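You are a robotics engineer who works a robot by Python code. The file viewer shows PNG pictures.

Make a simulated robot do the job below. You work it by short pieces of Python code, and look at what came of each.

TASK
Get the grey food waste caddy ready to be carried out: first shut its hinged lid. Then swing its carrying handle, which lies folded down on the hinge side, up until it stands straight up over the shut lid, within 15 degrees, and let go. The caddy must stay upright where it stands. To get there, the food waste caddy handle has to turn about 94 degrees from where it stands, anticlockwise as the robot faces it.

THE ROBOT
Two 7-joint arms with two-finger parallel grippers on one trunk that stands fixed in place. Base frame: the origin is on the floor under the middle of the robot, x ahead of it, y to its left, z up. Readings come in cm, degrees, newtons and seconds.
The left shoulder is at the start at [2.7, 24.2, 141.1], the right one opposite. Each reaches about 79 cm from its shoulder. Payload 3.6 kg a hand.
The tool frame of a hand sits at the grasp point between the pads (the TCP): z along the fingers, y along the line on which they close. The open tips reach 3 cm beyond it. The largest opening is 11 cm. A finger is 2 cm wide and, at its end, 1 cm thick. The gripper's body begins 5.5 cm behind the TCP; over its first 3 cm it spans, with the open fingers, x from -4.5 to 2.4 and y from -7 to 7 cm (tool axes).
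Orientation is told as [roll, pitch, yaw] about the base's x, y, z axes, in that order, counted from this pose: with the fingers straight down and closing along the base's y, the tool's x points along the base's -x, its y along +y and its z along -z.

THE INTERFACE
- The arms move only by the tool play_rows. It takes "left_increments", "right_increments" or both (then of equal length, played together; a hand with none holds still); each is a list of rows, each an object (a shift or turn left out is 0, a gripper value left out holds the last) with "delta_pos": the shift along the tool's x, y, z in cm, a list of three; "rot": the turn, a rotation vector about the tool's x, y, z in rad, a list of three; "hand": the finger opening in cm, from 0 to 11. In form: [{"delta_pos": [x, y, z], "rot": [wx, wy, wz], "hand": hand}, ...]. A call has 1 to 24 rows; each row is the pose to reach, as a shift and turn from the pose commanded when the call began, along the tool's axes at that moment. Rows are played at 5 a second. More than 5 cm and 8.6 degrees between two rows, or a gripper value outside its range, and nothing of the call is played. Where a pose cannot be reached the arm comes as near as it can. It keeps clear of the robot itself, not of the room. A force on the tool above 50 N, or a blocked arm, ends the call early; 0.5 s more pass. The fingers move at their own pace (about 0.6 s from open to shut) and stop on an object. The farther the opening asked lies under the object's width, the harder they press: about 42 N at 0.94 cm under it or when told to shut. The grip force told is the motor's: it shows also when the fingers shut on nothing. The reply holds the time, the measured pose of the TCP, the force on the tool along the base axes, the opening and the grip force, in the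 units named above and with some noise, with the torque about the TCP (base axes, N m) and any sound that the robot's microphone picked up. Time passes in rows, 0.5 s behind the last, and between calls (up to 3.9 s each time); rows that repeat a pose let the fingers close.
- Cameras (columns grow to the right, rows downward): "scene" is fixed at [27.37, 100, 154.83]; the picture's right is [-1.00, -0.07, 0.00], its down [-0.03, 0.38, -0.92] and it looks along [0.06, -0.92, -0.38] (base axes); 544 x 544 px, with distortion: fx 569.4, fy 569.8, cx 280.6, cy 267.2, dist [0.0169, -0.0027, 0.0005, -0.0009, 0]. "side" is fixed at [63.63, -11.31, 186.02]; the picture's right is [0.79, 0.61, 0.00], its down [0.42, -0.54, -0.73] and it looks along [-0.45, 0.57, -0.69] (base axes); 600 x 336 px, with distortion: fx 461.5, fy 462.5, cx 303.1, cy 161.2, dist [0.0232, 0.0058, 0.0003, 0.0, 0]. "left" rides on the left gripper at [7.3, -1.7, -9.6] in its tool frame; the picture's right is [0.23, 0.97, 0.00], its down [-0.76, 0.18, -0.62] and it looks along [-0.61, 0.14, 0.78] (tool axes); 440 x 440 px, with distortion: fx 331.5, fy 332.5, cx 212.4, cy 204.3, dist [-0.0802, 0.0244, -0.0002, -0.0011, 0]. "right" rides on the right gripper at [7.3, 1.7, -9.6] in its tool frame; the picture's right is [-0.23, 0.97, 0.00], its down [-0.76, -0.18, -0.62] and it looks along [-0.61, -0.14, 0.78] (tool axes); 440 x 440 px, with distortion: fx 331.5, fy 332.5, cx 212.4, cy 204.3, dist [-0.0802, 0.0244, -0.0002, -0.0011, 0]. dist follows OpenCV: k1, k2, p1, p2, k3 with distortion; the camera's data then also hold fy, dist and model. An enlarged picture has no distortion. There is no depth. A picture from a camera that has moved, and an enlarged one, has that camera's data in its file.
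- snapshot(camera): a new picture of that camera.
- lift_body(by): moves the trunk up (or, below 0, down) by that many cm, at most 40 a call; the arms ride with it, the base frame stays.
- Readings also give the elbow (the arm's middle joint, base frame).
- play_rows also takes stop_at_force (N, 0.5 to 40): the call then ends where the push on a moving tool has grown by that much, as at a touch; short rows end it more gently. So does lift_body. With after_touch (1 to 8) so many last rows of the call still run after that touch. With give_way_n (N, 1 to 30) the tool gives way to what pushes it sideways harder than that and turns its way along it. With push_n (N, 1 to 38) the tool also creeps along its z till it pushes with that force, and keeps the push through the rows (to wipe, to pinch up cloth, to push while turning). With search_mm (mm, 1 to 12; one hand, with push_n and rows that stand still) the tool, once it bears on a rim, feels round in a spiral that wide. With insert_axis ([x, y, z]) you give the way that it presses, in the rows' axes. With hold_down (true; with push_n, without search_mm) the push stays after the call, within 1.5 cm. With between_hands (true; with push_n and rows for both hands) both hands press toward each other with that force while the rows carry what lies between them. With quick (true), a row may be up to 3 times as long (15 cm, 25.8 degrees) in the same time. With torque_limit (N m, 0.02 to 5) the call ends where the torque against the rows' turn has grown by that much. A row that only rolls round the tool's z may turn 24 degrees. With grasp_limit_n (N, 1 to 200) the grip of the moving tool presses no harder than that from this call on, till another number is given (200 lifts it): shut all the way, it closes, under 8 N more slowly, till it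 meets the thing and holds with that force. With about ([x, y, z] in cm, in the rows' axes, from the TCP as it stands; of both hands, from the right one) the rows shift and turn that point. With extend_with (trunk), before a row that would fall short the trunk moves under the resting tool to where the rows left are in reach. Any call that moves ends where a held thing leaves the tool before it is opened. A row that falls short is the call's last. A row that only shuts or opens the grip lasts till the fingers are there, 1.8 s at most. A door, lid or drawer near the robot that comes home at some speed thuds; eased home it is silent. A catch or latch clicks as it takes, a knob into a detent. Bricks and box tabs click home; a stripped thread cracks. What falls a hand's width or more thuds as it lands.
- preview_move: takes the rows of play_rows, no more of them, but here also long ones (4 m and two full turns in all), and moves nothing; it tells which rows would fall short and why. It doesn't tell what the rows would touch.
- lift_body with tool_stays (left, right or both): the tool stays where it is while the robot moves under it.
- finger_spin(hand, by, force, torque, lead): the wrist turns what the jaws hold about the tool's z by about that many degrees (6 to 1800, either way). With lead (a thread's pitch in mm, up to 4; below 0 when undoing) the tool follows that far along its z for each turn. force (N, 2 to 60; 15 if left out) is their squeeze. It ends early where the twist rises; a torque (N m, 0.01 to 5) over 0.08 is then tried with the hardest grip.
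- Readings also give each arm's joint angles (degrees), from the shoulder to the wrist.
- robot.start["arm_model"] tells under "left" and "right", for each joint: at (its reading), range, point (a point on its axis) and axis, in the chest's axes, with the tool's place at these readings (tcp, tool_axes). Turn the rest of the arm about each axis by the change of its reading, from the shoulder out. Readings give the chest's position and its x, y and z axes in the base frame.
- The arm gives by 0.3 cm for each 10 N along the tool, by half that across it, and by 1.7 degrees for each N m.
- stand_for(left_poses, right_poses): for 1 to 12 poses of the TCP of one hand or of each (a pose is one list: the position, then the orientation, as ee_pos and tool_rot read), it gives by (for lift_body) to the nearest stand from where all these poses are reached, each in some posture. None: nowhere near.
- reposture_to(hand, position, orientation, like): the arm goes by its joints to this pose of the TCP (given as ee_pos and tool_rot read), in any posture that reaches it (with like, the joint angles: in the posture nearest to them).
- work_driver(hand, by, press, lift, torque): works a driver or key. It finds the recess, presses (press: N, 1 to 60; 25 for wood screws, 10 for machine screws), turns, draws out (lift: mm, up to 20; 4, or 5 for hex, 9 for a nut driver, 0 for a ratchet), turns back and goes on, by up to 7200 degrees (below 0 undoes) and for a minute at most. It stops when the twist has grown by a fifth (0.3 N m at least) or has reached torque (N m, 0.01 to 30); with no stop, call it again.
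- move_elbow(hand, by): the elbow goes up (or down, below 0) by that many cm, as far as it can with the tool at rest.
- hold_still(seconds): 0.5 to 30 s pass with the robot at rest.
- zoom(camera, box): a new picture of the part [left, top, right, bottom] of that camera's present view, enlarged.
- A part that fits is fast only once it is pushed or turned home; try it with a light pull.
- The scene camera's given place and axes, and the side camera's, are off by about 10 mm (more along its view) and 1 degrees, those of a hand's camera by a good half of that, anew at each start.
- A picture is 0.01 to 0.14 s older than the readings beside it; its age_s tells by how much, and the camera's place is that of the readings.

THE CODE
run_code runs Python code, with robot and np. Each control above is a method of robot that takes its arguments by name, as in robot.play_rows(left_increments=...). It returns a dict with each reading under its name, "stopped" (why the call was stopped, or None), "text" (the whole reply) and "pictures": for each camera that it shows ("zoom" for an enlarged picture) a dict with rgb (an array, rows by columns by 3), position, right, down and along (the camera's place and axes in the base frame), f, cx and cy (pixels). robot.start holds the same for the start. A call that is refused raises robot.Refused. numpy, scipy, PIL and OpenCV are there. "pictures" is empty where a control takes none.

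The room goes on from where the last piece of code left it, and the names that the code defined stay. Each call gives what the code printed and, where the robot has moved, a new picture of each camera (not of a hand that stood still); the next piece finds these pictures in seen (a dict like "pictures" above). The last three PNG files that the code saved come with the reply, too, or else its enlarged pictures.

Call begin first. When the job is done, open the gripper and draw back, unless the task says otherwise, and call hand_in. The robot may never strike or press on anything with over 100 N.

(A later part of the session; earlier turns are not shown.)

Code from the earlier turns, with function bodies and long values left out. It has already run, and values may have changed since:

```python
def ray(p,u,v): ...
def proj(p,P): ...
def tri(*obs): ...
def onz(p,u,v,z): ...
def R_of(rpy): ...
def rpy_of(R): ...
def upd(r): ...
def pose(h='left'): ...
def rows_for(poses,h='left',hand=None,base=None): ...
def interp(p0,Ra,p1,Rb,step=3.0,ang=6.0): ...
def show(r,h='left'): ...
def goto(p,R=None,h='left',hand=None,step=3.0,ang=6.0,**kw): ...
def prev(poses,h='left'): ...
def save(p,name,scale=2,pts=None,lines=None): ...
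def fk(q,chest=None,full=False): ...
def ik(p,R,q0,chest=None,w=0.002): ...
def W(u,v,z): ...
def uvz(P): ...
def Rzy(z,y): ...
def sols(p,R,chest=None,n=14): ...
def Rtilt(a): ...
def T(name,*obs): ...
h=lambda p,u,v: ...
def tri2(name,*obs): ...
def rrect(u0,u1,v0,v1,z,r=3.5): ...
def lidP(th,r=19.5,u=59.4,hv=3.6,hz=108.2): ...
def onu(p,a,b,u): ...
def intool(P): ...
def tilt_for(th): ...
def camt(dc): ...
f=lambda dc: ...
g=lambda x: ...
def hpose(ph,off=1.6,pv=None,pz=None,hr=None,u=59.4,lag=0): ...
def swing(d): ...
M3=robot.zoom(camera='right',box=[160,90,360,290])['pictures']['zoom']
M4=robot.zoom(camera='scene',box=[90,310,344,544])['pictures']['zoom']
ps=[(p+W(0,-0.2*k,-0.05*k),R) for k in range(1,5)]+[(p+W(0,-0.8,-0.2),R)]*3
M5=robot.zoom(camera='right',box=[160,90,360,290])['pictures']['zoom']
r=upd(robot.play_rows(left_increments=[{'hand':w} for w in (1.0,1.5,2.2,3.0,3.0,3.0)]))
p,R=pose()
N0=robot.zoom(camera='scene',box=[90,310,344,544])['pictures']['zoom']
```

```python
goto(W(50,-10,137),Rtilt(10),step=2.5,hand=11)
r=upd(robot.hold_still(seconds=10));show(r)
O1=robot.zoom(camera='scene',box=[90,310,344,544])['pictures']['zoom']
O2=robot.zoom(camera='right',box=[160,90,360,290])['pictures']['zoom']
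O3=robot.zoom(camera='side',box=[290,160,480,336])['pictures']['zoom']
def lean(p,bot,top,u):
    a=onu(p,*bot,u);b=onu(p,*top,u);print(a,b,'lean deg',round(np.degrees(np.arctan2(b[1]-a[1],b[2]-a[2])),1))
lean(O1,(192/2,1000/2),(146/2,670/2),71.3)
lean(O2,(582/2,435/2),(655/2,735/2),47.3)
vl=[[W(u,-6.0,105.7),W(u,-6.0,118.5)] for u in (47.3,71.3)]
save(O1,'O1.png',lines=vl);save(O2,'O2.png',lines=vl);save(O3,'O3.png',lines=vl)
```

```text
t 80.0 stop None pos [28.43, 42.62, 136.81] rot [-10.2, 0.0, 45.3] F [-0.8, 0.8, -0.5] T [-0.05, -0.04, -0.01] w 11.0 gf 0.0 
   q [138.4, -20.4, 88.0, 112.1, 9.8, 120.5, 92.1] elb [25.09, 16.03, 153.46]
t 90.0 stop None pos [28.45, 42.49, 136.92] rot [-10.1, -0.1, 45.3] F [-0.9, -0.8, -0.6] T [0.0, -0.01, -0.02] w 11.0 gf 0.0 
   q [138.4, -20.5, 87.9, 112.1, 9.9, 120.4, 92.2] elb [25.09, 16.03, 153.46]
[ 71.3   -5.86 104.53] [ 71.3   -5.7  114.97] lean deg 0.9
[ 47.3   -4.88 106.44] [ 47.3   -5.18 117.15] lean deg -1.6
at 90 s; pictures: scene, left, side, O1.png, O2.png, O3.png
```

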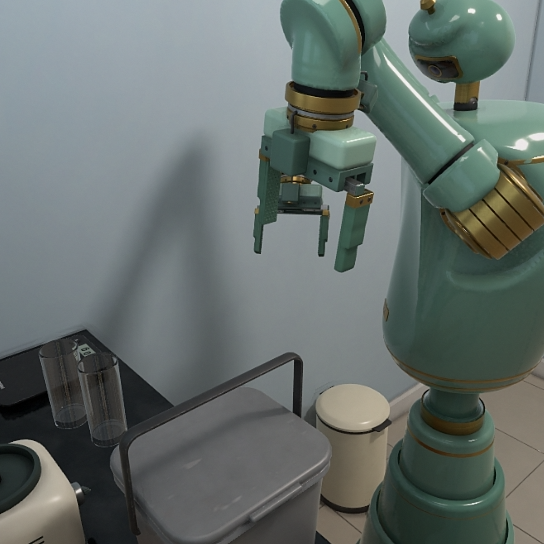

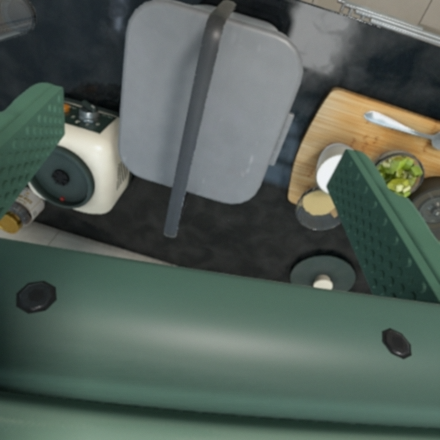

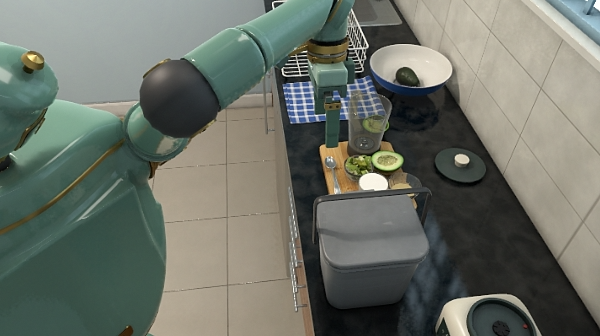

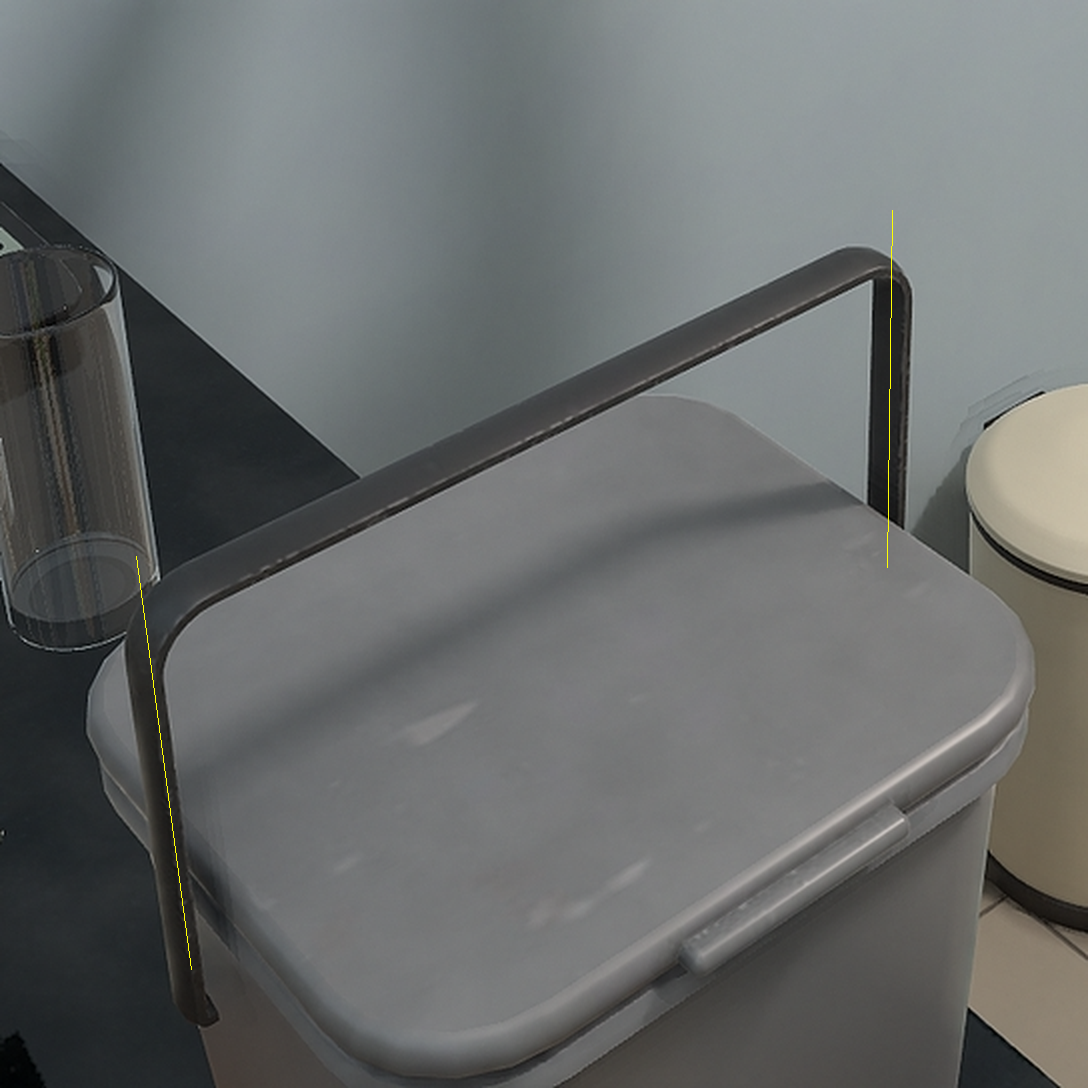

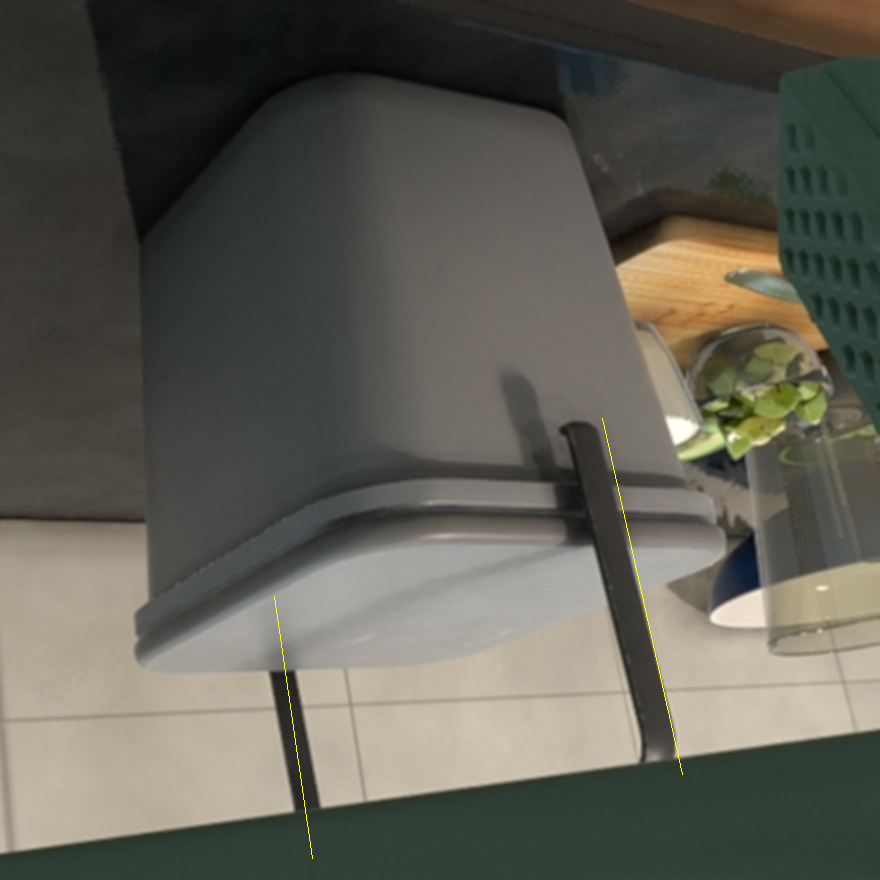

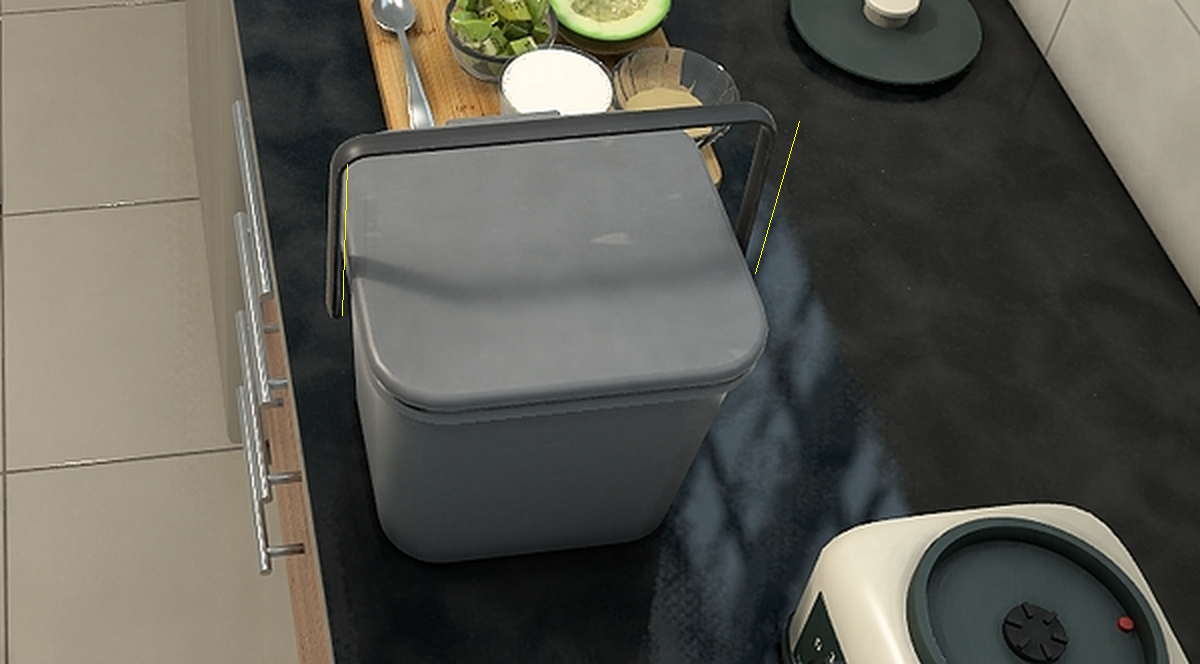

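Request:
hand_in()

```text
Handed in.
```

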